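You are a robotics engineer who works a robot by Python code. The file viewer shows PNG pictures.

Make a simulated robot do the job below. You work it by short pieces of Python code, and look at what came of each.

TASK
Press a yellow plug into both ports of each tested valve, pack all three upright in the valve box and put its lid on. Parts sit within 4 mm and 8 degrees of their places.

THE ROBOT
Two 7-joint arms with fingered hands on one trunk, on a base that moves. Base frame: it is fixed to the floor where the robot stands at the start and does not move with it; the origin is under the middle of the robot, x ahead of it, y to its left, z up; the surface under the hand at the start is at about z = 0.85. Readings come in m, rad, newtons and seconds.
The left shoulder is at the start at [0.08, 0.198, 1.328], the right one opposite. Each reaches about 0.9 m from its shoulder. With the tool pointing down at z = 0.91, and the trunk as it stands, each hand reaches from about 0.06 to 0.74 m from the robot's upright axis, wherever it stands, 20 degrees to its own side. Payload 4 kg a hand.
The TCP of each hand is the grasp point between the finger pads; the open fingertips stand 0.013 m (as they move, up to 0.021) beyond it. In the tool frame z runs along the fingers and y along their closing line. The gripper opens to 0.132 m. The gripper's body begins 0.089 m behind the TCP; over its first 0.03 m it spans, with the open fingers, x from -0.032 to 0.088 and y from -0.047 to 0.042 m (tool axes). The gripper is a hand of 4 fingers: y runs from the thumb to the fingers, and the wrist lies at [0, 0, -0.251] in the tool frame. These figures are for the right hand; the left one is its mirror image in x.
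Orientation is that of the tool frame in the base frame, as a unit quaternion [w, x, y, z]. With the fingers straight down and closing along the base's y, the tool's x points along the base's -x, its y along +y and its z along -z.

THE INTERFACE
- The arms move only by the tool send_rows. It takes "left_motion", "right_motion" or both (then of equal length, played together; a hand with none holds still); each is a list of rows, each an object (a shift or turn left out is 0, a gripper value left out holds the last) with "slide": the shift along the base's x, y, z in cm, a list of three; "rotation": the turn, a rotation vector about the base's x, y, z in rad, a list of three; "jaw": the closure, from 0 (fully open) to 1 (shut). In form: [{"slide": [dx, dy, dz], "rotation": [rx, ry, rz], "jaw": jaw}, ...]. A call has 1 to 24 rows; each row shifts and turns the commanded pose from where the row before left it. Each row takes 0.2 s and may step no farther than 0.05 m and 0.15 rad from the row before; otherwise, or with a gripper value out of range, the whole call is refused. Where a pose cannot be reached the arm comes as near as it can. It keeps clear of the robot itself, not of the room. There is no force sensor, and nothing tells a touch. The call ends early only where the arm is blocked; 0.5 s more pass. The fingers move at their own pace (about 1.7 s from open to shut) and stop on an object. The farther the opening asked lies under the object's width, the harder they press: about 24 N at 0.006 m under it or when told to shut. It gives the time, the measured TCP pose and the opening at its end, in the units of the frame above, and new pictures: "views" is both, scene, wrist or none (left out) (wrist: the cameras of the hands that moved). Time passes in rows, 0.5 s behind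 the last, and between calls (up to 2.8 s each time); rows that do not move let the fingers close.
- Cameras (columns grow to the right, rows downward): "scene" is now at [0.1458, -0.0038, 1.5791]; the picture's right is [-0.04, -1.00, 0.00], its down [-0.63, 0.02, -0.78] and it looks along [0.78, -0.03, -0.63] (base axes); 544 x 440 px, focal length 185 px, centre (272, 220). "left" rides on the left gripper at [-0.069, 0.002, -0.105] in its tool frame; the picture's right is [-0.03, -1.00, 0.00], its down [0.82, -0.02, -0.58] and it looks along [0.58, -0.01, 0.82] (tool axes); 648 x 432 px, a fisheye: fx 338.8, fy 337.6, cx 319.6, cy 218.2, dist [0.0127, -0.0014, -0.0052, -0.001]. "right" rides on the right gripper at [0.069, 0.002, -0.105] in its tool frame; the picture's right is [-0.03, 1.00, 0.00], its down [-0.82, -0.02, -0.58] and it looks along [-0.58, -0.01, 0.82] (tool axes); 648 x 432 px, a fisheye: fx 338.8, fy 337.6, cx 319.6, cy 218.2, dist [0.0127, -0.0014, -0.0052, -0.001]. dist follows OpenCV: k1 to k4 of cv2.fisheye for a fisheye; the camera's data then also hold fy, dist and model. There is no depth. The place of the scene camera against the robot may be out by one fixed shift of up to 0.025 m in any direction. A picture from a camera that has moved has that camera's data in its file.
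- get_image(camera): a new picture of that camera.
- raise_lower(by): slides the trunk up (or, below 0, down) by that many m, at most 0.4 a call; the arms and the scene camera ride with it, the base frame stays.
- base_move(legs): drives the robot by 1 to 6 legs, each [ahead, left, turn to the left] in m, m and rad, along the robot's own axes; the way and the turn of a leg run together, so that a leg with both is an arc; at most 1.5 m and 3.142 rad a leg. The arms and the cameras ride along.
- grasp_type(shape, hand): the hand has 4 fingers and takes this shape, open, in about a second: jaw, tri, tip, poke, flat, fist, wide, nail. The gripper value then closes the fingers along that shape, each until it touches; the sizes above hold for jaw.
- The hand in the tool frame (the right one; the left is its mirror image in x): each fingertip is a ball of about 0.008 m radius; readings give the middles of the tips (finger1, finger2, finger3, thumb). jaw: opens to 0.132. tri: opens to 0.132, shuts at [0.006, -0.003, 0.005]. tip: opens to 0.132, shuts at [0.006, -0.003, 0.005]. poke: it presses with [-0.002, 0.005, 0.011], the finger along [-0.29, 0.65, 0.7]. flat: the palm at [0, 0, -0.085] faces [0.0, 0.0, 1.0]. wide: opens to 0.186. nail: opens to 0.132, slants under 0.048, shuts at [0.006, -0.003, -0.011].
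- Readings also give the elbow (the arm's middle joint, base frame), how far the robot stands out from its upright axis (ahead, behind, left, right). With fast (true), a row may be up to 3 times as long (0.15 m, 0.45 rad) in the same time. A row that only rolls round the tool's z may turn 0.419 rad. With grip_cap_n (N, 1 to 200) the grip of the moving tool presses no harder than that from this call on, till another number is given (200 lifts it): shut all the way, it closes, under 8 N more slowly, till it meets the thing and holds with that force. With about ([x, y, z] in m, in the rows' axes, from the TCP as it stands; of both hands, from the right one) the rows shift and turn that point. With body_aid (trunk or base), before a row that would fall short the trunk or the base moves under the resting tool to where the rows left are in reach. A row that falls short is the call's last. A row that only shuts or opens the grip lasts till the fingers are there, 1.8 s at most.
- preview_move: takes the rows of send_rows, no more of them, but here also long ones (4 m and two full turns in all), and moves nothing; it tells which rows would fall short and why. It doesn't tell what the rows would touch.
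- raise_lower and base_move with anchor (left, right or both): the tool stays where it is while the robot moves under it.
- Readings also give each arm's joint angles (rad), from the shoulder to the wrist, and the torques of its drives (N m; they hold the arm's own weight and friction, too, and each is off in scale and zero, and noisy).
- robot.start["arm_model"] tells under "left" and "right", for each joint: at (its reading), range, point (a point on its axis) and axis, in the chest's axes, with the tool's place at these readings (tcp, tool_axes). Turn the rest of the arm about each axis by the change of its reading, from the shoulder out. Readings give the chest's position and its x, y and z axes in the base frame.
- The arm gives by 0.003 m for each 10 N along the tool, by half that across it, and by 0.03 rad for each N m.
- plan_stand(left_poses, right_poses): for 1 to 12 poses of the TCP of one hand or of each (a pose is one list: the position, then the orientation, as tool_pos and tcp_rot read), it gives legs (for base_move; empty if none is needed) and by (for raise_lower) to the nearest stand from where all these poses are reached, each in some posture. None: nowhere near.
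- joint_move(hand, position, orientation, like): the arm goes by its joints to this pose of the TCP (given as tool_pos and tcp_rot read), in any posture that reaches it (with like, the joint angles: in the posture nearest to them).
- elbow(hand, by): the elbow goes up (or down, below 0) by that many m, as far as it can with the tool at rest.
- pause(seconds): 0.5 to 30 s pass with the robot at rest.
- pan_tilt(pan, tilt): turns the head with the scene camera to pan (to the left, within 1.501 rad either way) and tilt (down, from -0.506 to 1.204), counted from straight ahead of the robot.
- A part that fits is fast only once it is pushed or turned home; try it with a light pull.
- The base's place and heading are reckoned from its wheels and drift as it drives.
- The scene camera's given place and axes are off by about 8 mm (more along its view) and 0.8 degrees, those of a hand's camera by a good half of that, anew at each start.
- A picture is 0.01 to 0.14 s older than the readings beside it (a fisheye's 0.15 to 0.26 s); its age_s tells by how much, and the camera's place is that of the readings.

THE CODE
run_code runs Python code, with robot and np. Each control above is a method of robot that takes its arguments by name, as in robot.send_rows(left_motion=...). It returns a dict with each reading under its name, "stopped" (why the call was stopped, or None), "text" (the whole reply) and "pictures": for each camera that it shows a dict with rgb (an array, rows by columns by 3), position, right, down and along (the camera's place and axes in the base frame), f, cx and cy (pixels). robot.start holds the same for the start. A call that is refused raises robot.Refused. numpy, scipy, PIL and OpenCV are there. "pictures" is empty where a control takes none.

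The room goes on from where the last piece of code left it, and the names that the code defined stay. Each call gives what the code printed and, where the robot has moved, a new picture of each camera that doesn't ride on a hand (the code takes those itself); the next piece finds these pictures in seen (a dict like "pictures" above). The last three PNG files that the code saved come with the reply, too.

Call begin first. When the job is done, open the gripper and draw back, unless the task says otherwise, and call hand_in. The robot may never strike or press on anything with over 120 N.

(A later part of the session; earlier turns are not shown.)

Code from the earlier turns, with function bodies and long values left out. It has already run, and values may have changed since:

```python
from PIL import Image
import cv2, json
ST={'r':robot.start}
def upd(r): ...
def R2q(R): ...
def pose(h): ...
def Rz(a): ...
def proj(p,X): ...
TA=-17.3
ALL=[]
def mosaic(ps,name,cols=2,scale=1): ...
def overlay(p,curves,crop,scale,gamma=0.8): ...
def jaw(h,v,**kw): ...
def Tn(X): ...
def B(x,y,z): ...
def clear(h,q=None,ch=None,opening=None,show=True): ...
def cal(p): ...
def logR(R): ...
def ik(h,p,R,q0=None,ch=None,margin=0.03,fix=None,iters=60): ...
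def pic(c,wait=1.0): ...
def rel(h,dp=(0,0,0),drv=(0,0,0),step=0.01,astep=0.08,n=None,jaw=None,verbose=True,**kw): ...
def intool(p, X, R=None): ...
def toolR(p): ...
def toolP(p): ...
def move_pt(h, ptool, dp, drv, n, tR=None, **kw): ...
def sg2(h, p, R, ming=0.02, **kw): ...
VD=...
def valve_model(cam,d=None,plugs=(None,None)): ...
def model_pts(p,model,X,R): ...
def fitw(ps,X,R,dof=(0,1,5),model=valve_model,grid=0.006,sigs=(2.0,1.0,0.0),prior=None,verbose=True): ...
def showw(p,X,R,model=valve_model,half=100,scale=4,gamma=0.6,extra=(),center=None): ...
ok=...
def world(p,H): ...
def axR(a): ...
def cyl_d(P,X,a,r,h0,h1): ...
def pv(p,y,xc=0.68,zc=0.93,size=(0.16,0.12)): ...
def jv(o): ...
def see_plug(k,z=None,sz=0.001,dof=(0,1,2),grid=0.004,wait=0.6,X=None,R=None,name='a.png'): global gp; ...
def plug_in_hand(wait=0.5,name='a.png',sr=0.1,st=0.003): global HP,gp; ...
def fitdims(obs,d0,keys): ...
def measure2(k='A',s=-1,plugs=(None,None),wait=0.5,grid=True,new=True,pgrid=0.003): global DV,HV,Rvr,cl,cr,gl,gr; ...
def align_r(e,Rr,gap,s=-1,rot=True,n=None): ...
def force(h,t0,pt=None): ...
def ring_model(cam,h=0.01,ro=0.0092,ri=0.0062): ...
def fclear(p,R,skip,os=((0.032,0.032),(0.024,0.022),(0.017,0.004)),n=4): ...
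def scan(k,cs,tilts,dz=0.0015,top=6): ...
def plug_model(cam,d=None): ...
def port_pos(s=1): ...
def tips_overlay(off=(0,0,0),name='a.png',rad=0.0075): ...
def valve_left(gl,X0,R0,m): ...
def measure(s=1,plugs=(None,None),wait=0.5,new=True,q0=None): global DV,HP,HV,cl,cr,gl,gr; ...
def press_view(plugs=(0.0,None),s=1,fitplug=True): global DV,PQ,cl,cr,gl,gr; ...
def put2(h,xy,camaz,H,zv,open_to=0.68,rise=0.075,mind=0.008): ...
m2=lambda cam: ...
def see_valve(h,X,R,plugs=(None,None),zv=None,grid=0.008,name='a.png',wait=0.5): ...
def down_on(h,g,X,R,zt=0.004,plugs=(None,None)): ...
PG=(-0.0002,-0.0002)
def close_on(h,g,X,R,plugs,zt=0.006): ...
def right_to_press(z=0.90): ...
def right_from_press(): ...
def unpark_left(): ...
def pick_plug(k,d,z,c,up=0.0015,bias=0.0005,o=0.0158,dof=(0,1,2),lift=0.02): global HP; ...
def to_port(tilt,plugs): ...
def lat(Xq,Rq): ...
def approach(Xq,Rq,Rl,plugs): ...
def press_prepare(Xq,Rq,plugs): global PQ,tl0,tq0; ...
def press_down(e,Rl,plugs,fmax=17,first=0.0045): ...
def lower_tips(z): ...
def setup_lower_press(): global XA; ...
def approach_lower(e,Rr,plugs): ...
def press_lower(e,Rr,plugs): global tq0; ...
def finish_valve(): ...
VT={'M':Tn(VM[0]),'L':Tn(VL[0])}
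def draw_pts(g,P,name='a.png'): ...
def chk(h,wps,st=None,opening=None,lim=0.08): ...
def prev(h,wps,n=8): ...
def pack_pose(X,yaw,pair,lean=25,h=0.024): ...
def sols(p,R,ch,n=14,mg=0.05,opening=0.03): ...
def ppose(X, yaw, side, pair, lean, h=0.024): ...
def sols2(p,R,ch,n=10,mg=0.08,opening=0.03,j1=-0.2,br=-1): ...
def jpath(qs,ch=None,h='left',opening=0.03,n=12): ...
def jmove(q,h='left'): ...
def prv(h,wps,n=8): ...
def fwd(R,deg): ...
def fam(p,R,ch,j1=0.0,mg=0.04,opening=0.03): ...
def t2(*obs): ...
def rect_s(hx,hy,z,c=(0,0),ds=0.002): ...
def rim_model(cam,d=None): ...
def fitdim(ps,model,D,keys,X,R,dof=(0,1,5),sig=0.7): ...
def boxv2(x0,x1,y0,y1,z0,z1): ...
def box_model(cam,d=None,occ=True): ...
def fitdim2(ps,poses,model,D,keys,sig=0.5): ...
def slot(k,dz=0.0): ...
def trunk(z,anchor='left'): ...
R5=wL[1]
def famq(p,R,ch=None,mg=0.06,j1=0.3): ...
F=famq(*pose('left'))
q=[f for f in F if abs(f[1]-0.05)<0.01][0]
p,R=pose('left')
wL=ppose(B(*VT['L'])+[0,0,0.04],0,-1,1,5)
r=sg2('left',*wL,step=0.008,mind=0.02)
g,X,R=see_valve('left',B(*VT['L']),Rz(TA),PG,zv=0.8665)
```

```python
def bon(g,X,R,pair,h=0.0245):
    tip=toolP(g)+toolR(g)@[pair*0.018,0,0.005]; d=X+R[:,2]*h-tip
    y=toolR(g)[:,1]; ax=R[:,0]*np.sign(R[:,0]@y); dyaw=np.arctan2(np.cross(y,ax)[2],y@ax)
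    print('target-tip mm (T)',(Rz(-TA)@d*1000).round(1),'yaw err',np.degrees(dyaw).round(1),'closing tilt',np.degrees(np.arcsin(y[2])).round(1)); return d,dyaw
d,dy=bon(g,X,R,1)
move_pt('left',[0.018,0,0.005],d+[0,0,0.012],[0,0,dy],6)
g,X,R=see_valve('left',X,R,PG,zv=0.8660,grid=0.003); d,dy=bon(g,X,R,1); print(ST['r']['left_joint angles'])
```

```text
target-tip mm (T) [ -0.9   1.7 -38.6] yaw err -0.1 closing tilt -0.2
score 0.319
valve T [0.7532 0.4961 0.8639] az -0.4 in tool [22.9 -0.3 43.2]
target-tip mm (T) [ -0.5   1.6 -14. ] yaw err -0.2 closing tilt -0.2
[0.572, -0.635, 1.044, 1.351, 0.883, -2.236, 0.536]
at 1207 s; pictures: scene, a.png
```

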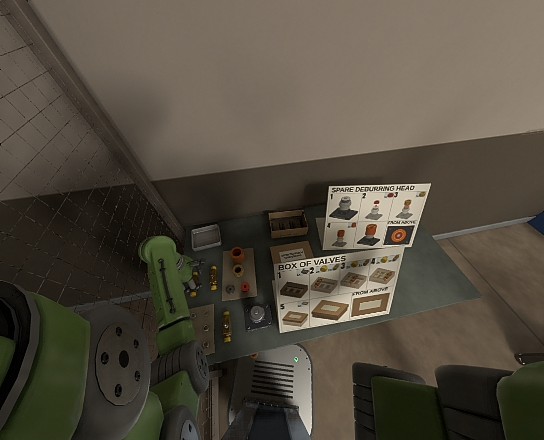

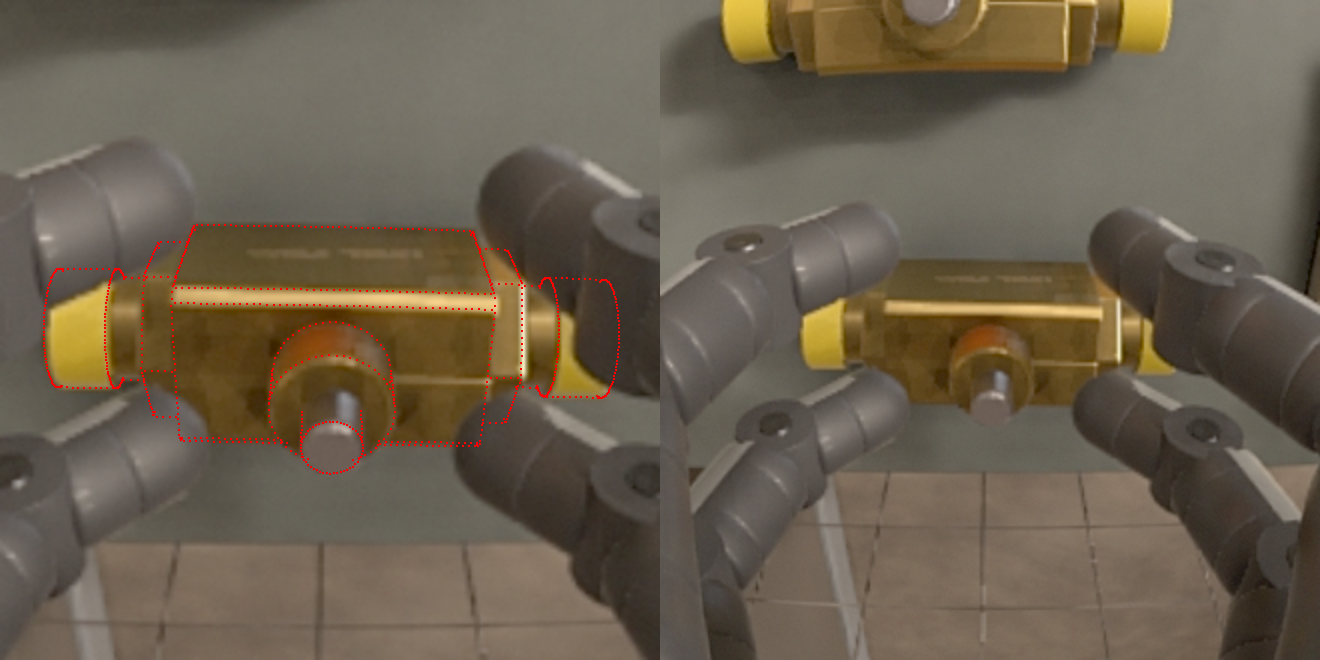

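```python
def fsph(p):
    ft=np.array(p['r']['left_fingertips']); C=[];Rr=[]
    for t in ft:
        s=np.sign(t[1]) if abs(t[1])>1e-4 else 1; w=abs(t[1]); kn=0.042+(w-0.018)*0.3
        a=np.array(t); b=np.array([t[0],s*kn,-0.043]); c=np.array([t[0],s*0.032,-0.085])
        for u in np.linspace(0,1,12): C.append(a+(b-a)*u); Rr.append(0.0092+0.003*u)
        for u in np.linspace(0,1,6): C.append(b+(c-b)*u); Rr.append(0.013)
    return toolP(p)+np.array(C)@toolR(p).T,np.array(Rr)
def unocc(p,Pw):
    C,r=fsph(p); o=np.array(p['position']); D=Pw-o; L=np.linalg.norm(D,axis=1); D=D/L[:,None]; t=(C-o)@D.T; d2_=np.sum((C-o)**2,1)[:,None]-t*t
    return ~((d2_<r[:,None]**2)&(t<L[None,:])&(t>0)).any(0)
_mp0=model_pts
def model_pts(p,model,X,R):
    P,T=_mp0(p,model,X,R)
    if MASK[0] and p.get('cam')=='left' and 'tp' in p:
        Pw=P@R.T+X; u=proj(p,Pw); ok=unocc(p,Pw)&(u[:,0]>2)&(u[:,0]<645)&(u[:,1]>2)&(u[:,1]<429); P,T=P[ok],T[ok]
    return P,T
MASK=[True]; mv=lambda cam:valve_model(cam,None,PG)
g0=cal(ALL[g['id']-1])
for ps in ([g0],[g],[g0,g]):
    X2,R2=fitw(ps,np.r_[X[:2],0.865],R,dof=(0,1,2,5),model=mv,grid=0,sigs=(0.7,0.0)); print(Tn(X2).round(4))
mosaic([showw(g,X2,R2,mv,110,3),showw(g0,X2,R2,mv,110,3)],'a.png')
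```

```text
score 0.399
[0.7535 0.4945 0.8664]
score 0.414
[0.7533 0.4958 0.8643]
score 0.399
[0.7534 0.4952 0.8653]
at 1207 s; pictures: a.png
```

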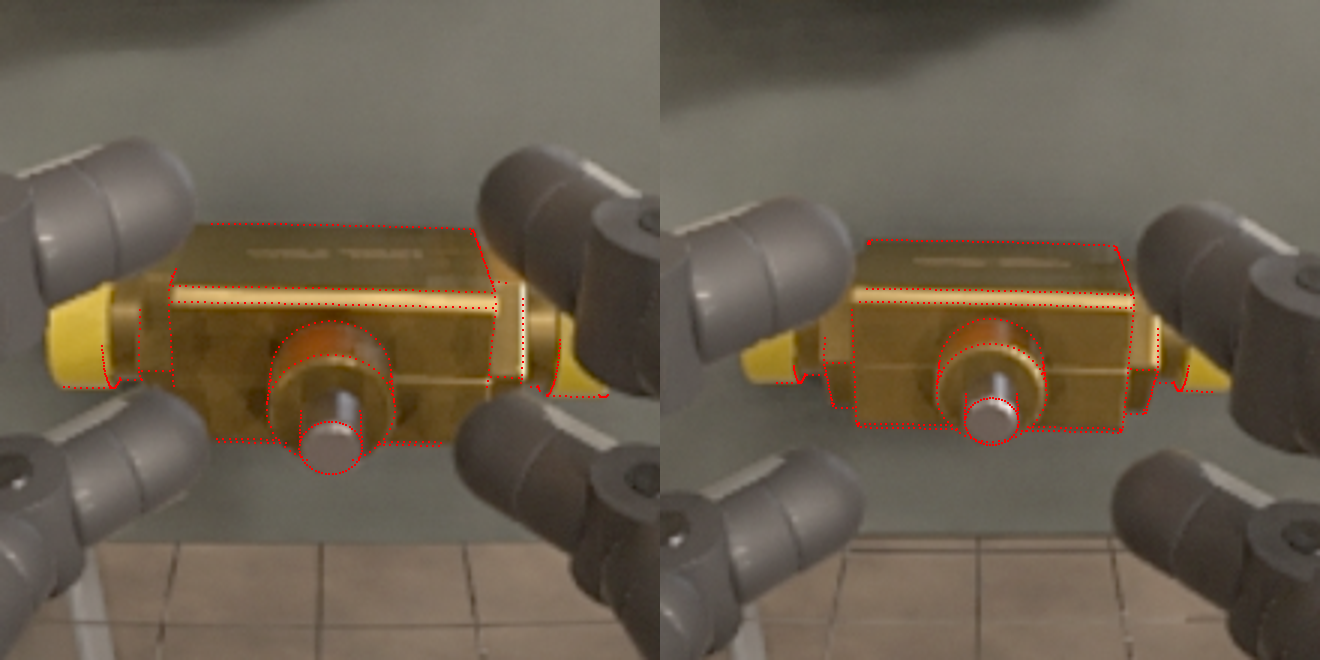

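```python
X,R=X2,R2; d,dy=bon(g,X,R,1)
jaw('left',jv(0.029))
rel('left',d+[0,0,0.003],n=4)
def tipz(pair): p,Rr=pose('left'); return (p+Rr@[pair*0.018,0,0.005])
t0=np.array(ST['r']['left_joint torques'])
for i in range(7):
    rel('left',[0,0,-0.001],n=1,verbose=False); F=force('left',t0); print(Tn(tipz(1)).round(4),F)
    if F[2]>2.5: break
g,X3,R3=see_valve('left',X,R,PG,zv=0.8653,grid=0.002); d,dy=bon(g,X3,R3,1)
```

```text
target-tip mm (T) [ -0.3   0.8 -12.6] yaw err -0.1 closing tilt -0.2
left jaw 0.7803030303030303 open 0.0288 [[-0.0188, 0.0226, 0.0043], [0.018, 0.0224, 0.0046], [0.0173, -0.0218, 0.0054], [-0.0182, -0.0216, 0.0055]]
left T [0.7542 0.4785 0.8994] moved-cmd mm [ 0.3 -0.   0.4] open 0.0291 t 1209.5
[0.7534 0.4951 0.8929] [ 1.6 -0.7 -1.2]
[0.7539 0.4953 0.8926] [-0.5 -1.1  2.3]
[0.755  0.4964 0.8919] [0.6 1.8 2.8]
score 0.395
valve T [0.7543 0.4973 0.8641] az -0.4 in tool [21.2 -0.5 32.3]
target-tip mm (T) [-0.5  1.  -3. ] yaw err -0.4 closing tilt 0.0
at 1211 s; pictures: scene, a.png
```

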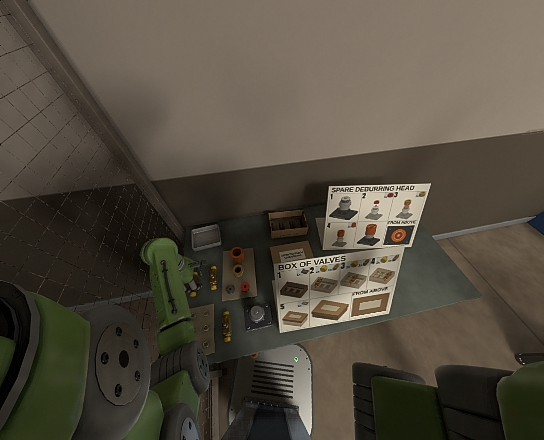

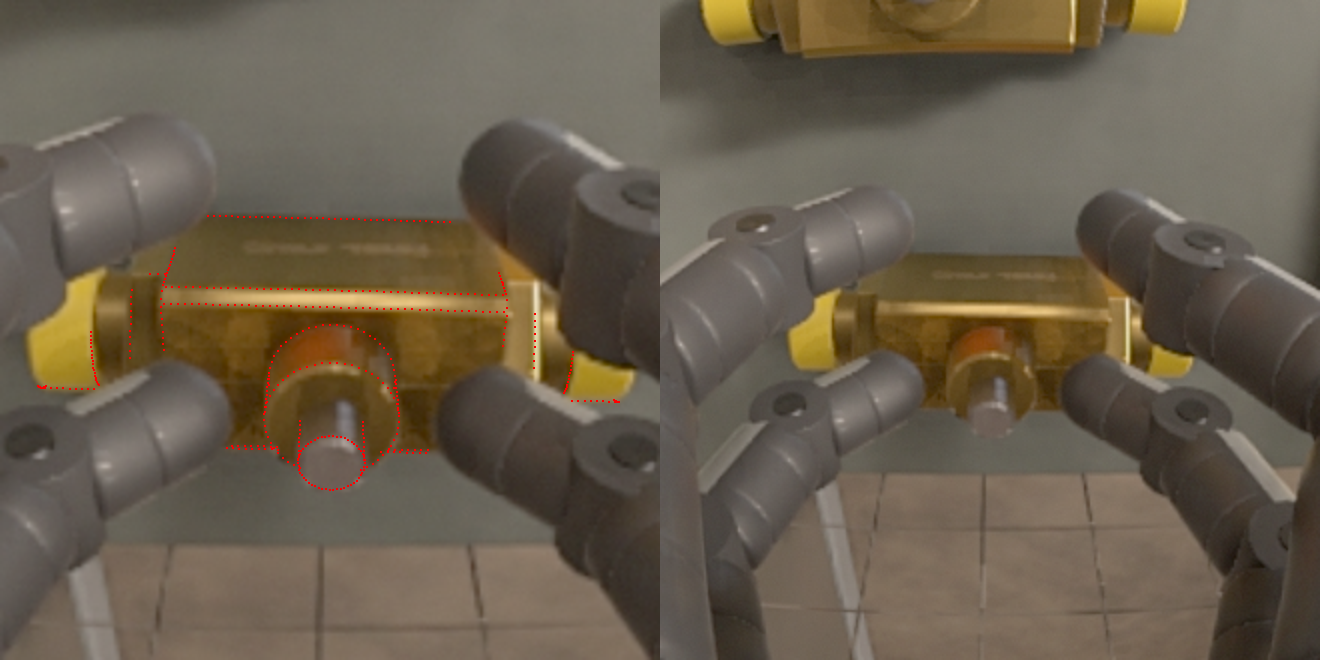

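```python
for i in range(5):
    rel('left',[0,0,-0.001],n=1,verbose=False); F=force('left',t0); print(Tn(tipz(1)).round(4),F,ST['r']['left_fingertips'][1:3])
    if F[2]>4.5: break
g,X3,R3=see_valve('left',X3,R3,PG,zv=0.8648,grid=0.002); d,dy=bon(g,X3,R3,1)
```

```text
[0.7547 0.4966 0.8922] [1.7 0.  4.1] [[0.018, 0.0224, 0.0046], [0.0173, -0.0218, 0.0054]]
[0.7548 0.4965 0.8922] [-0.9  1.3  6.4] [[0.018, 0.0224, 0.0046], [0.0173, -0.0218, 0.0054]]
score 0.389
valve T [0.7539 0.4963 0.8651] az -0.4 in tool [20.5 -0.5 31.6]
target-tip mm (T) [-0.6  0.4 -2.2] yaw err -0.4 closing tilt -0.1
at 1213 s; pictures: scene, a.png
```

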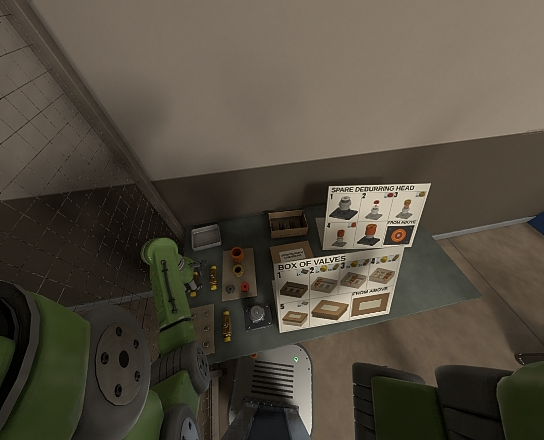

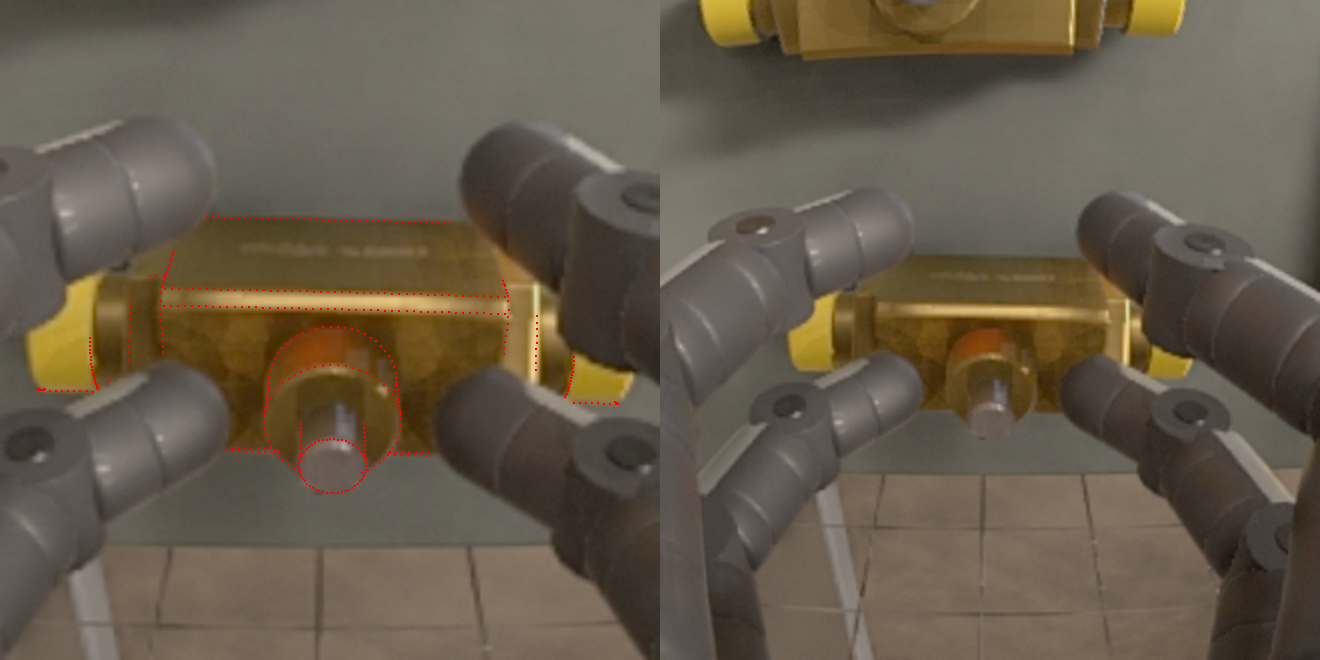

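```python
rel('left',[0,0,0.003],n=2); print(force('left',t0),Tn(tipz(1)))
for p in ALL[52:100]:
    if p['cam']=='left': r=p['r']; print(p['id'],Tn(p['tp']).round(3),(Rz(-TA)@p['tR'][:,2]).round(2),r['left_opening'],[f[1] for f in r['left_fingertips']],[f[2] for f in r['left_fingertips']])
print(VD)
```

```text
left T [0.7533 0.4782 0.8981] moved-cmd mm [-1.8 -0.3 -3.5] open 0.0292 t 1213.5
[0.1 0.8 3. ] [0.7533 0.4957 0.8917]
52 [0.98  0.3   0.947] [-0.01  0.01 -1.  ] 0.0658 [0.0407, 0.0399, -0.0413, -0.0405] [0.0052, 0.0051, 0.0044, 0.0055]
53 [0.98  0.3   0.947] [-0.    0.01 -1.  ] 0.0658 [0.0407, 0.0399, -0.0413, -0.0405] [0.0052, 0.0051, 0.0044, 0.0055]
54 [0.98  0.299 0.874] [ 0.  0. -1.] 0.0658 [0.0407, 0.0399, -0.0413, -0.0405] [0.0052, 0.0051, 0.0044, 0.0055]
55 [0.98  0.298 0.874] [ 0.  0. -1.] 0.0246 [0.0184, 0.0193, -0.0179, -0.0184] [0.0047, 0.0047, 0.0045, 0.004]
56 [0.98  0.296 0.928] [ 0.  0. -1.] 0.0246 [0.0184, 0.0193, -0.0179, -0.0184] [0.0047, 0.0047, 0.0045, 0.004]
57 [0.552 0.419 1.031] [-0. -0. -1.] 0.0 [0.0049, 0.0054, -0.0043, -0.0047] [0.0046, 0.0057, 0.0044, 0.0056]
59 [0.92  0.255 1.031] [ 0.25 -0.07 -0.96] 0.0784 [0.0473, 0.0482, -0.0466, -0.0488] [0.0047, 0.0056, 0.0049, 0.0051]
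60 [0.948 0.249 0.962] [ 0.    0.01 -1.  ] 0.0784 [0.0473, 0.0482, -0.0466, -0.0488] [0.0047, 0.0056, 0.0049, 0.0051]
61 [0.949 0.25  0.9  ] [ 0.   -0.01 -1.  ] 0.0333 [0.0244, 0.0245, -0.0243, -0.0234] [0.005, 0.0049, 0.005, 0.005]
62 [0.949 0.247 0.871] [ 0.   -0.01 -1.  ] 0.0333 [0.0244, 0.0245, -0.0243, -0.0234] [0.005, 0.0049, 0.005, 0.005]
63 [0.949 0.247 0.871] [ 0.   -0.01 -1.  ] 0.0108 [0.0169, 0.0072, -0.0058, -0.017] [0.0054, 0.0066, 0.0057, 0.0042]
64 [0.967 0.251 0.876] [-0.  0. -1.] 0.0089 [0.013, 0.0054, -0.0033, -0.0138] [0.0041, 0.005, 0.0051, 0.0037]
65 [0.967 0.25  0.892] [-0.  0. -1.] 0.0 [0.0063, 0.0071, -0.006, -0.0083] [0.0065, 0.0057, 0.0055, 0.0049]
66 [0.968 0.25  0.933] [-0.  0. -1.] 0.0591 [0.0381, 0.0378, -0.0367, -0.0367] [0.0049, 0.0052, 0.0044, 0.0049]
67 [0.921 0.243 0.926] [-0.  0. -1.] 0.0591 [0.0381, 0.0378, -0.0367, -0.0367] [0.0049, 0.0052, 0.0044, 0.0049]
68 [0.923 0.242 0.877] [-0.  0. -1.] 0.0411 [0.0281, 0.028, -0.0278, -0.0277] [0.0063, 0.0053, 0.0045, 0.0052]
69 [0.923 0.242 0.875] [-0.  0. -1.] 0.0288 [0.0195, 0.021, -0.0212, -0.0209] [0.0055, 0.0041, 0.0046, 0.0041]
70 [0.923 0.242 0.875] [-0.  0. -1.] 0.0288 [0.0195, 0.021, -0.0212, -0.0209] [0.0055, 0.0041, 0.0046, 0.0041]
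71 [0.924 0.245 0.885] [-0.  0. -1.] 0.0288 [0.0195, 0.021, -0.0211, -0.0209] [0.0055, 0.0041, 0.0054, 0.0041]
72 [0.924 0.245 0.885] [-0.  0. -1.] 0.0288 [0.0195, 0.021, -0.0211, -0.0209] [0.0055, 0.0041, 0.0054, 0.0041]
73 [0.924 0.245 0.885] [-0.  0. -1.] 0.0288 [0.0195, 0.021, -0.0211, -0.0209] [0.0055, 0.0041, 0.0054, 0.0041]
74 [0.974 0.295 0.89 ] [-0.  0. -1.] 0.0288 [0.0195, 0.021, -0.0211, -0.0209] [0.0055, 0.0041, 0.0054, 0.0041]
75 [0.975 0.254 0.888] [-0.01  0.   -1.  ] 0.0288 [0.0195, 0.021, -0.0211, -0.0209] [0.0055, 0.0041, 0.0054, 0.0041]
76 [0.974 0.293 0.888] [-0. -0. -1.] 0.0288 [0.0195, 0.021, -0.0211, -0.0209] [0.0055, 0.0041, 0.0054, 0.0041]
77 [0.974 0.255 0.889] [ 0.   -0.01 -1.  ] 0.0288 [0.0195, 0.021, -0.0211, -0.0209] [0.0055, 0.0041, 0.0054, 0.0041]
78 [0.974 0.253 0.897] [-0.  0. -1.] 0.0288 [0.0195, 0.021, -0.0211, -0.0209] [0.0055, 0.0041, 0.0054, 0.0041]
79 [0.977 0.259 0.947] [-0.  0. -1.] 0.0464 [0.03, 0.0303, -0.0306, -0.0307] [0.0047, 0.0041, 0.0054, 0.0047]
80 [0.964 0.256 0.907] [ 0.67 -0.   -0.74] 0.0315 [0.0237, 0.023, -0.0238, -0.0245] [0.0057, 0.0054, 0.0046, 0.005]
81 [0.963 0.257 0.884] [ 0.67 -0.   -0.74] 0.0315 [0.0237, 0.0243, -0.0238, -0.0245] [0.0057, 0.0061, 0.0046, 0.005]
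82 [0.964 0.257 0.884] [ 0.67 -0.   -0.74] 0.0047 [0.0043, 0.0132, -0.0139, -0.0048] [0.0037, 0.0052, 0.0036, 0.0044]
83 [0.964 0.257 0.884] [ 0.67 -0.   -0.74] 0.0047 [0.0043, 0.0132, -0.0139, -0.0048] [0.0037, 0.0052, 0.0036, 0.0044]
84 [0.969 0.258 0.895] [ 0.29  0.   -0.96] 0.0047 [0.0043, 0.0132, -0.0139, -0.0048] [0.0037, 0.0052, 0.0036, 0.0044]
85 [0.967 0.257 0.908] [ 0.09  0.01 -1.  ] 0.0047 [0.0043, 0.0132, -0.0139, -0.0048] [0.0037, 0.0052, 0.0036, 0.0044]
86 [0.968 0.257 0.93 ] [ 0.09  0.01 -1.  ] 0.0047 [0.0043, 0.0132, -0.0139, -0.0048] [0.0037, 0.0052, 0.0036, 0.0044]
87 [0.968 0.229 0.919] [ 0.57 -0.   -0.82] 0.0046 [0.0043, 0.0137, -0.0139, -0.0048] [0.0037, 0.003, 0.0036, 0.0044]
88 [0.989 0.231 0.942] [ 0.  0. -1.] 0.0524 [0.0341, 0.0344, -0.0339, -0.0345] [0.0048, 0.0051, 0.0053, 0.0056]
89 [0.988 0.231 0.873] [ 0. -0. -1.] 0.0524 [0.0341, 0.0344, -0.0339, -0.0345] [0.0048, 0.0051, 0.0053, 0.0056]
90 [0.987 0.23  0.895] [ 0. -0. -1.] 0.0242 [0.0188, 0.0187, -0.0188, -0.0183] [0.0055, 0.0037, 0.0038, 0.0045]
91 [0.826 0.405 0.954] [-0. -0. -1.] 0.0242 [0.0188, 0.0187, -0.0188, -0.0183] [0.0038, 0.0037, 0.0038, 0.0045]
92 [0.615 0.365 0.954] [-0. -0. -1.] 0.0242 [0.0188, 0.0187, -0.0188, -0.0183] [0.0038, 0.0037, 0.0038, 0.0045]
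93 [0.57  0.356 0.906] [-0. -0. -1.] 0.0242 [0.0188, 0.0187, -0.0188, -0.0183] [0.0038, 0.0037, 0.0038, 0.0045]
94 [0.571 0.356 0.946] [-0. -0. -1.] 0.0432 [0.0291, 0.0284, -0.0287, -0.0288] [0.0047, 0.005, 0.0054, 0.0048]
99 [0.559 0.445 0.955] [ 0.51  0.18 -0.84] 0.0311 [0.0233, 0.0231, -0.0223, -0.0229] [0.0049, 0.005, 0.0054, 0.0049]
{'W': 0.0139, 'H': 0.015399999999999999, 'L': 0.0246, 'ch': 0.0018, 'AF': 0.013, 'hl': 0.030100000000000002, 'nr': 0.0088, 'nl': 0.037, 'br': 0.0093, 'bt': 0.0262, 'st': 0.0362, 'sr': 0.0043, 'p1': 0.006, 'p2': 0.007}
at 1213 s; pictures: scene
```

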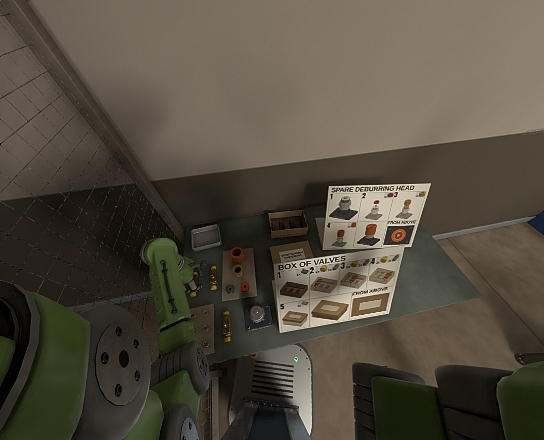

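```python
rel('left',[0,0,0.003],n=2); t0=np.array(ST['r']['left_joint torques'])
g,X3,R3=see_valve('left',X3,R3,PG,zv=0.8653,grid=0.002); d,dy=bon(g,X3,R3,1); print(Tn(tipz(1)))
```

```text
left T [0.754  0.478  0.9023] moved-cmd mm [ 0.6 -0.4  1.2] open 0.0298 t 1214.3
score 0.391
valve T [0.7535 0.496  0.8646] az -0.3 in tool [21.5 -0.2 34.1]
target-tip mm (T) [-0.3  1.1 -4.8] yaw err -0.2 closing tilt -0.2
[0.754  0.4956 0.8959]
at 1215 s; pictures: scene, a.png
```

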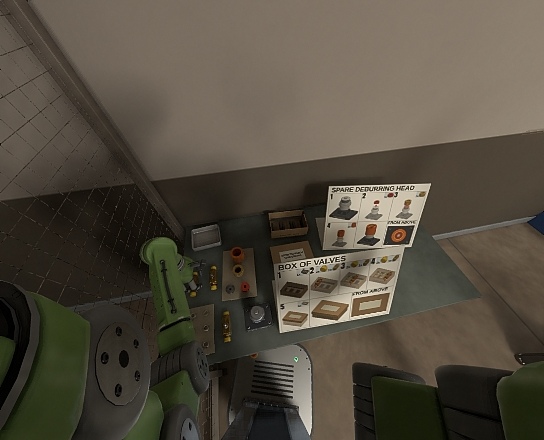

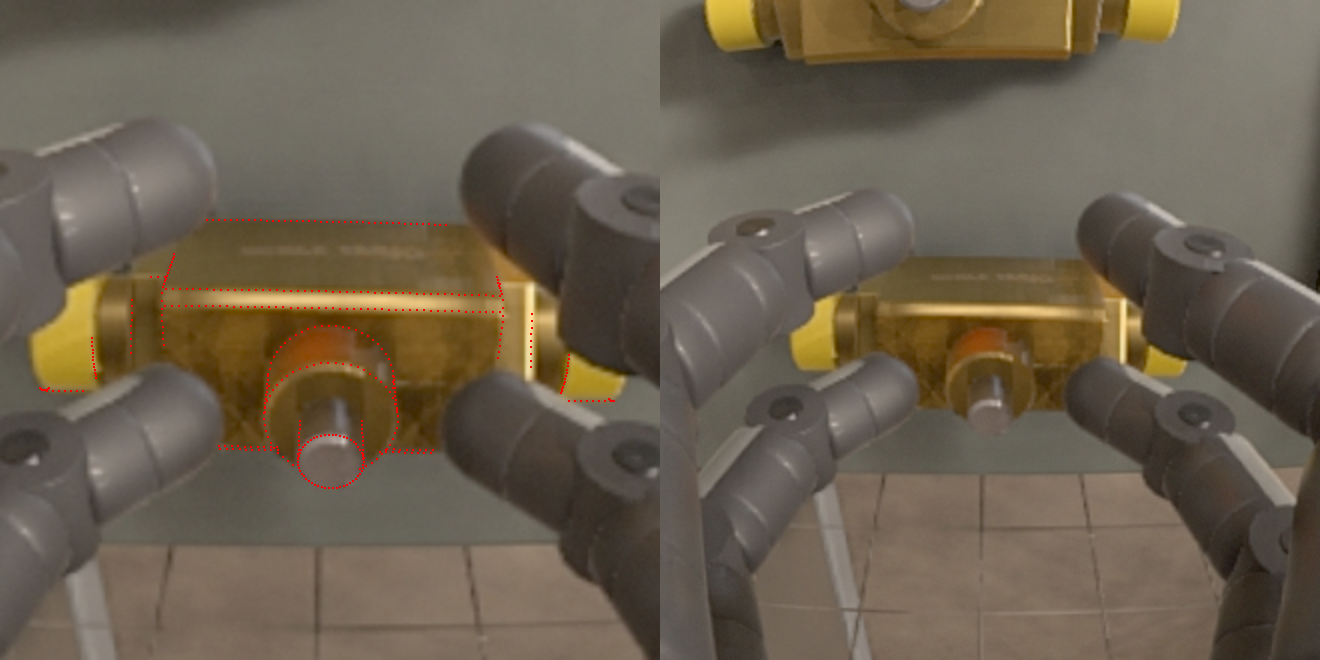

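```python
rel('left',np.r_[d[:2],-0.003],n=3); print(force('left',t0))
g,X3,R3=see_valve('left',X3,R3,PG,zv=0.8650,grid=0.002,name='b.png'); d,dy=bon(g,X3,R3,1); print(Tn(tipz(1)))
if np.hypot(*d[:2])<0.0012:
    jaw('left',1.0,grip_cap_n=200); print(force('left',t0))
    g,X3,R3=see_valve('left',X3,R3,PG,zv=0.8650,grid=0.002); d,dy=bon(g,X3,R3,1)
```

```text
left T [0.7537 0.4786 0.8988] moved-cmd mm [-0.2 -0.5 -0.6] open 0.0295 t 1215.4
[ 0.5 -1.1  1.8]
score 0.389
valve T [0.7531 0.4967 0.8635] az -0.4 in tool [21.1  0.2 32.5]
target-tip mm (T) [ 0.2  0.8 -3.2] yaw err -0.2 closing tilt -0.2
[0.7535 0.4962 0.8923]
left jaw 1.0 open 0.004 [[-0.0177, 0.0064, 0.0042], [0.0177, 0.0148, 0.0042], [0.0179, -0.0142, 0.0036], [-0.0174, -0.0039, 0.0043]]
[0.  0.8 0.7]
score 0.335
valve T [0.754  0.496  0.8632] az 1.0 in tool [20.7  0.3 31.9]
target-tip mm (T) [ 0.3  0.4 -2.6] yaw err 1.1 closing tilt -0.2
at 1218 s; pictures: scene, b.png, a.png
```

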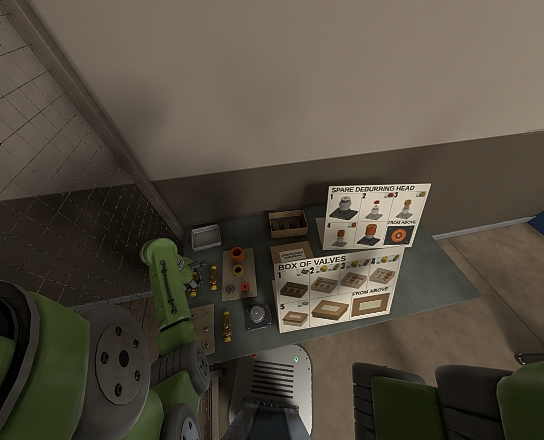

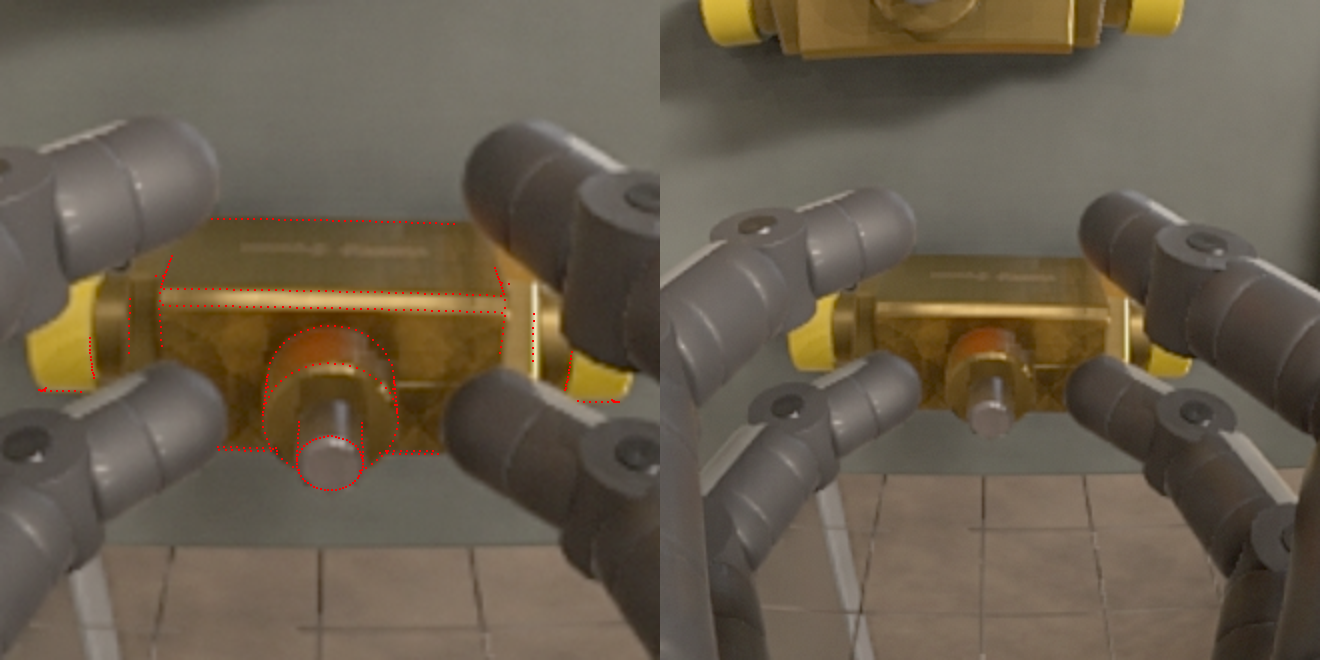

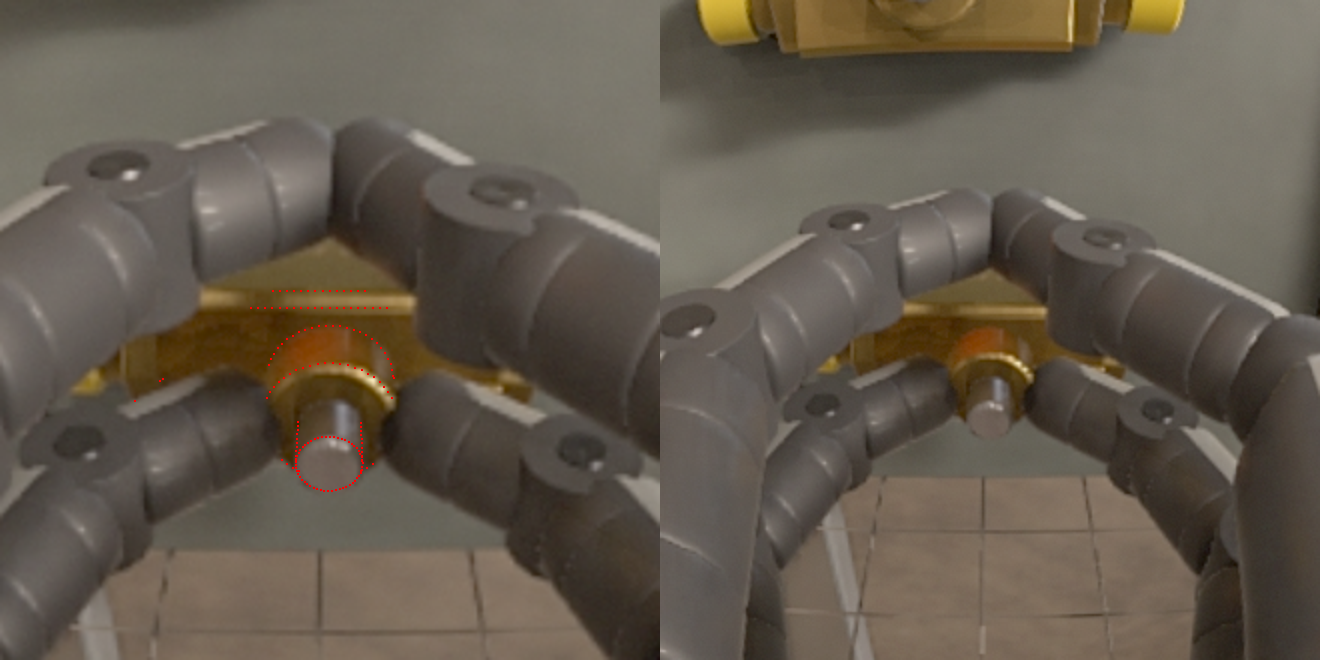

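```python
ims=[g]
rel('left',[0,0,0.007],n=5); print(force('left',t0))
for w in (0.5,4,6):
    ims.append(cal(pic('left',w))); print(ST['r']['left_fingertips'][1:3],ST['r']['t'])
mosaic([overlay(p,[],(250,140,390,260),4,0.6) for p in ims],'a.png')
def shift(a,b,box):
    x0,y0,x1,y1=box; A=cv2.cvtColor(a['rgb'],cv2.COLOR_RGB2GRAY).astype(np.float32); Bq=cv2.cvtColor(b['rgb'],cv2.COLOR_RGB2GRAY).astype(np.float32)
    T=cv2.resize(A[y0:y1,x0:x1],None,fx=5,fy=5,interpolation=cv2.INTER_CUBIC); S=cv2.resize(Bq[y0-8:y1+8,x0-8:x1+8],None,fx=5,fy=5,interpolation=cv2.INTER_CUBIC)
    m=cv2.matchTemplate(S,T,cv2.TM_CCOEFF_NORMED); j=np.unravel_index(m.argmax(),m.shape); return round(j[1]/5-8,1),round(j[0]/5-8,1),round(float(m.max()),2)
u,v=proj(g,X3+[0,0,0.033])[0].round().astype(int); print(u,v)
for p in ims[1:]: print('stem',shift(ims[0],p,(u-13,v-14,u+13,v+14)),'edge',shift(ims[0],p,(u-20,v-56,u+20,v-28)))
```

```text
left T [0.7545 0.4792 0.9041] moved-cmd mm [ 1.1  0.1 -0.1] open 0.0043 t 1219.6
[ 2.1  0.4 -6.1]
[[0.0176, 0.0143, 0.0051], [0.0179, -0.0142, 0.0036]] 1220.3
[[0.0176, 0.0143, 0.0051], [0.0179, -0.0142, 0.0036]] 1224.3
[[0.0176, 0.0143, 0.0051], [0.0179, -0.0142, 0.0036]] 1230.3
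315 242
stem (np.float64(0.0), np.float64(-1.0), 0.96) edge (np.float64(-0.2), np.float64(-0.6), 0.91)
stem (np.float64(0.0), np.float64(-1.0), 0.96) edge (np.float64(-0.4), np.float64(-0.6), 0.92)
stem (np.float64(0.0), np.float64(-1.0), 0.97) edge (np.float64(-0.2), np.float64(-0.6), 0.93)
at 1230 s; pictures: scene, a.png
```

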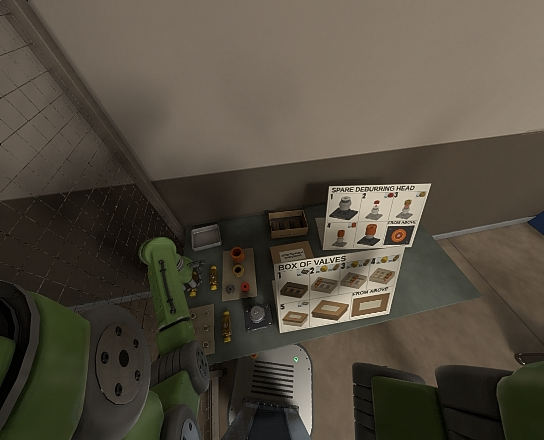

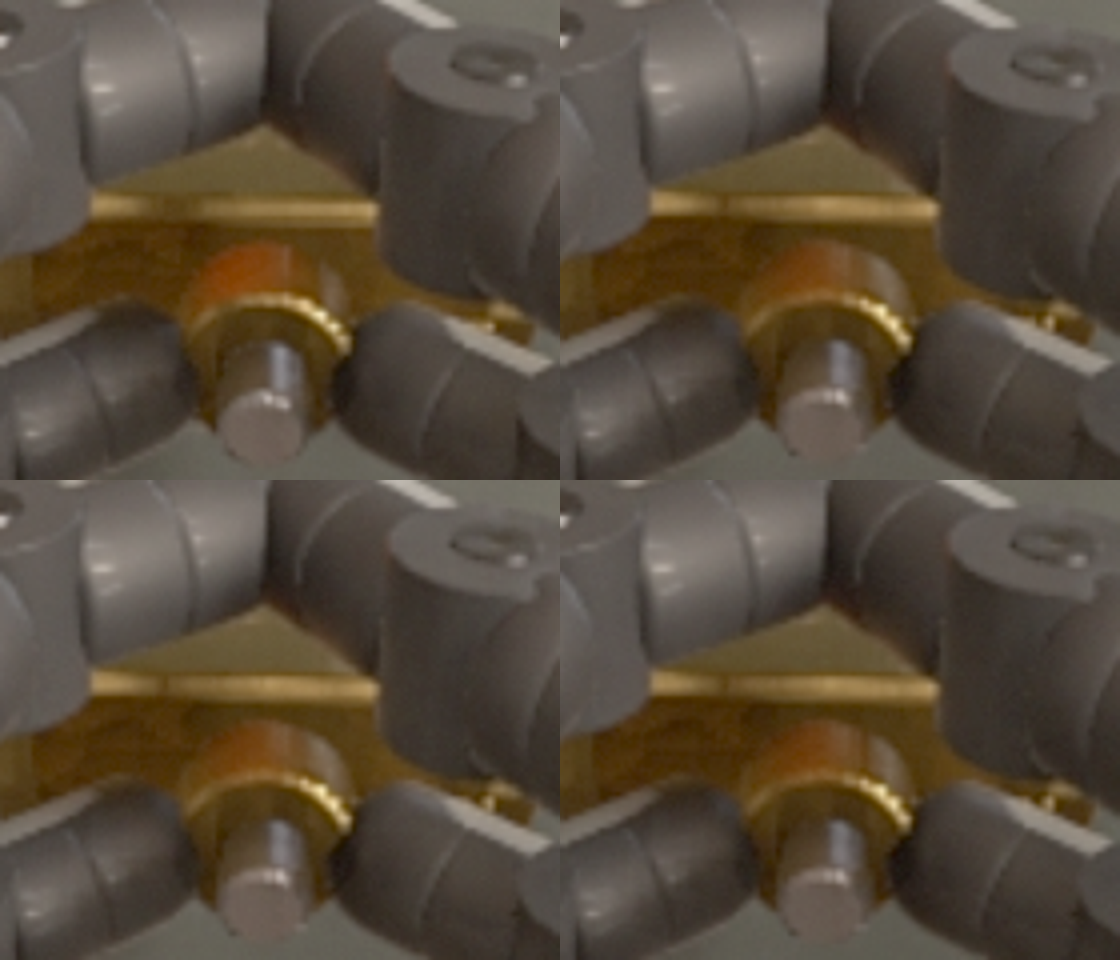

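```python
HL=list(intool(g,X3,R3)); HL[0]=HL[0]+[0,0,0.0004]; gref=ims[-1]; UV=(u,v); PAIR=1
def vpos(): p,Rr=pose('left'); return p+Rr@HL[0]
def gripok():
    ft=ST['r']['left_fingertips']; i,j=(1,2) if PAIR==1 else (0,3); w=ft[i][1]-ft[j][1]
    if w<0.026: print('GRIP CHANGED',w)
    return w>=0.026
def carry(pts,step=0.008,Rt=None,mind=0.02):
    for P in pts:
        Rr=pose('left')[1] if Rt is None else Rt
        r=sg2('left',B(*P)-Rr@HL[0],Rr,step=step,astep=0.04,mind=mind)
        if r is None or r.get('stopped') or not gripok(): return False
    return True
def slipcheck(wait=0.3):
    p=cal(pic('left',wait)); u,v=UV; print('stem',shift(gref,p,(u-13,v-14,u+13,v+14)),ST['r']['left_joint angles']); return p
Rc=pose('left')[1]
ok=carry([(0.757,0.495,0.895),(0.86,0.46,0.915)],Rt=Rc); p=slipcheck()
if ok: ok=carry([(0.93,0.35,0.925),(0.965,0.23,0.915)],Rt=Rz(-3.2)@Rc); p=slipcheck()
Image.fromarray(overlay(p,[],(0,0,648,432),2,0.55)).save('a.png')
```

```text
left at [0.8671 0.2358 0.9286] err mm [-1.3665 -0.8187 -0.4268] ang 0.0 open 0.0043 t 1231.6
left {'fence': (0.031, 'wrist')}
left at [0.9573 0.1732 0.949 ] err mm [ 0.5388  0.127  -0.0268] ang 0.16 open 0.0043 t 1235.0
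left {'fence': (0.064, 'wrist')}
Traceback (most recent call last):
  File "code268", line 16, in <module>
    ok=carry([(0.757,0.495,0.895),(0.86,0.46,0.915)],Rt=Rc); p=slipcheck()
                                                               ~~~~~~~~~^^
  File "code268", line 14, in slipcheck
    p=cal(pic('left',wait)); u,v=UV; print('stem',shift(gref,p,(u-13,v-14,u+13,v+14)),ST['r']['left_joint angles']); return p
          ~~~^^^^^^^^^^^^^
  File "code57", line 2, in pic
    if wait: upd(robot.pause(seconds=wait))
                 ~~~~~~~~~~~^^^^^^^^^^^^^^
Refused: 0.3 is not a number from 0.5 to 30
at 1235 s; pictures: scene
```

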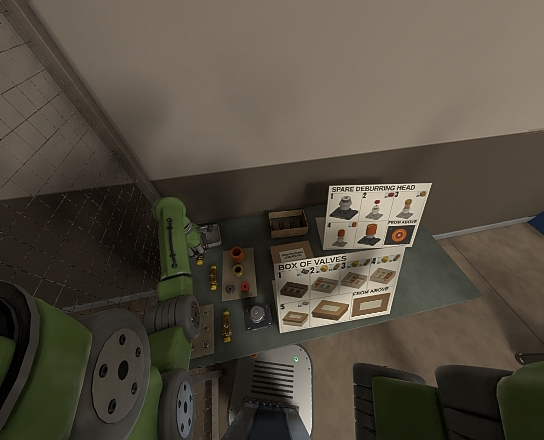

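```python
def slipcheck(wait=0):
    p=cal(pic('left',wait)); u,v=UV; print('stem',shift(gref,p,(u-13,v-14,u+13,v+14)),ST['r']['left_joint angles']); return p
p=slipcheck()
ok=carry([(0.93,0.35,0.925),(0.962,0.24,0.915)],Rt=Rz(-3.2)@Rc); p=slipcheck()
Image.fromarray(overlay(p,[],(0,0,648,432),2,0.55)).save('a.png')
```

```text
stem (np.float64(1.6), np.float64(0.0), 0.86) [0.417, -0.293, 1.108, 1.004, 0.942, -2.318, 0.75]
left at [0.9907 0.0479 0.9599] err mm [0.0416 0.1421 0.8732] ang 0.19 open 0.0043 t 1239.0
left {'orange': (0.06, 'finger')}
left at [ 0.9915 -0.0681  0.9493] err mm [ 2.3497 -1.3078  0.2732] ang 0.33 open 0.0043 t 1242.3
left {'wall': (0.066, 'wrist')}
stem (np.float64(2.4), np.float64(-1.2), 0.82) [-0.031, 0.346, 0.761, 0.557, 0.757, -2.014, 0.939]
at 1242 s; pictures: scene, a.png
```

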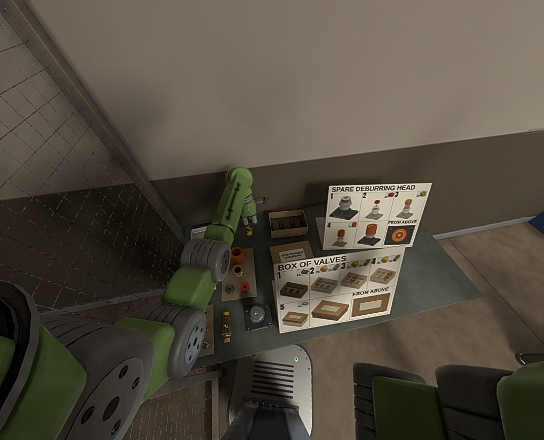

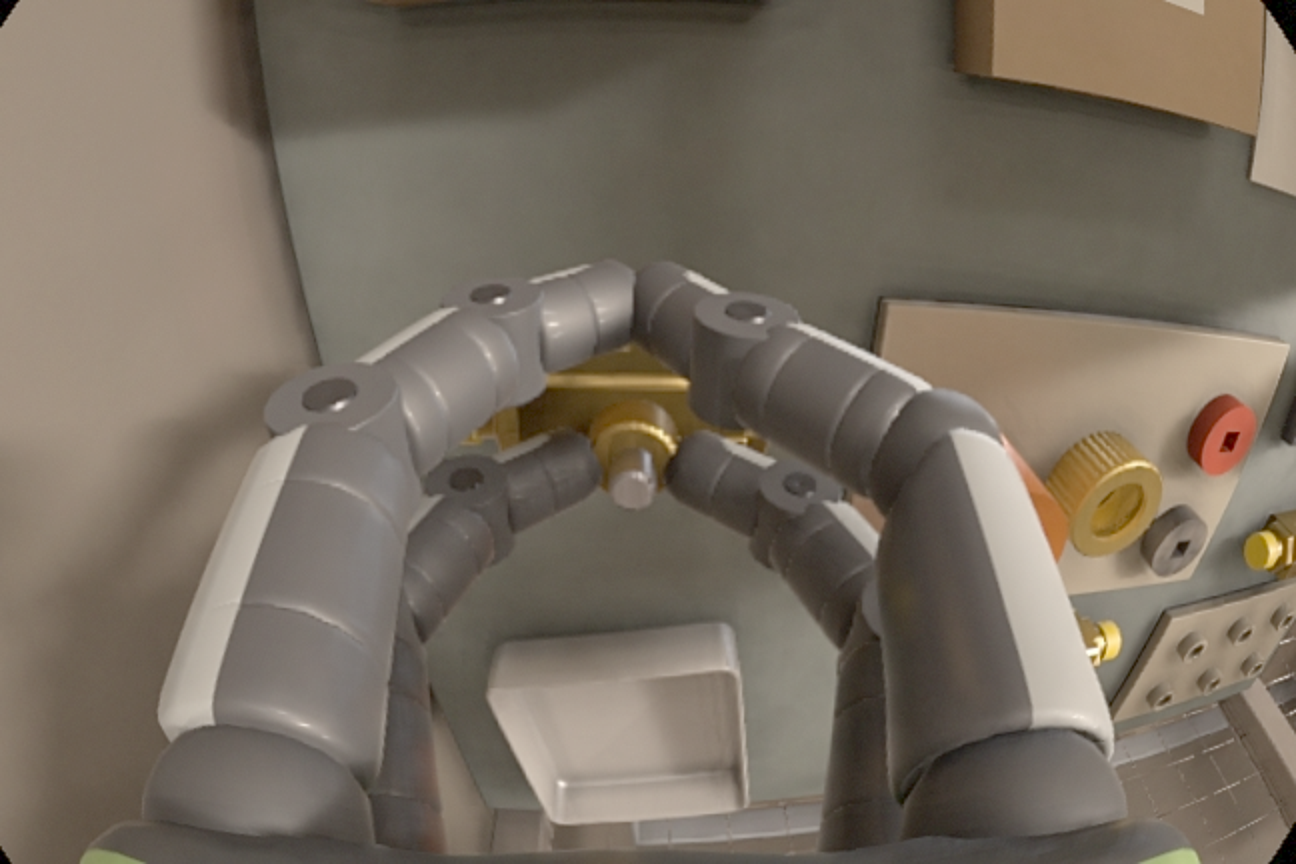

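```python
def fsph(p):
    ft=np.array(p['r']['left_fingertips']); C=[];Rr=[]
    for t,x,s in zip(ft,(-0.018,0.018,0.018,-0.018),(1,1,-1,-1)):
        yt=abs(t[1]); a=np.array([x,s*yt,0.005]);b=np.array([x,s*(yt+0.0165),-0.0085]);c=np.array([x,s*(0.035+(yt-0.006)*0.7),-0.038]);d=np.array([x,s*0.034,-0.085])
        for u in np.linspace(0,1,7): C.append(a+(b-a)*u); Rr.append(0.0082+0.0012*u)
        for dx in (-0.005,0.005): C.append(b+[dx,0,0]); Rr.append(0.008)
        for u in np.linspace(0,1,10): C.append(b+(c-b)*u); Rr.append(0.0095+0.002*u)
        for u in np.linspace(0,1,8): C.append(c+(d-c)*u); Rr.append(0.013)
    return toolP(p)+np.array(C)@toolR(p).T,np.array(Rr)
def inhandL(p,sr=0.03,st=0.0012,show=True):
    global HL
    X0,R0=world(p,HL)
    X,R=fitw([p],X0,R0,dof=range(6),model=mv,grid=0,sigs=(0.7,0.0),prior=lambda X,R:0.004*np.sum(((X-X0)/st)**2)+0.004*np.sum((logR(R@R0.T)/sr)**2),verbose=False)
    HL=list(intool(p,X,R)); Rt=Rz(-TA)@R
    if show: print('in hand',(HL[0]*1000).round(1),'up',Rt[:,2].round(3),'az',np.degrees(np.arctan2(Rt[1,0],Rt[0,0])).round(1))
    return X,R
trunk(1.355); p=slipcheck(); Xv,Rv=inhandL(p)
mosaic([showw(p,Xv,Rv,mv,100,6)],'a.png',1)
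```

```text
chest 1.358 tool moved [-0.3  0.1 -0.1] [-0.031, 0.337, 0.834, 0.627, 0.88, -2.22, 1.072] 1243.8
stem (np.float64(2.4), np.float64(-1.6), 0.81) [-0.031, 0.337, 0.834, 0.627, 0.88, -2.22, 1.072]
in hand [20.8  0.4 32.4] up [-0.012 -0.021  1.   ] az -3.1
at 1244 s; pictures: scene, a.png
```

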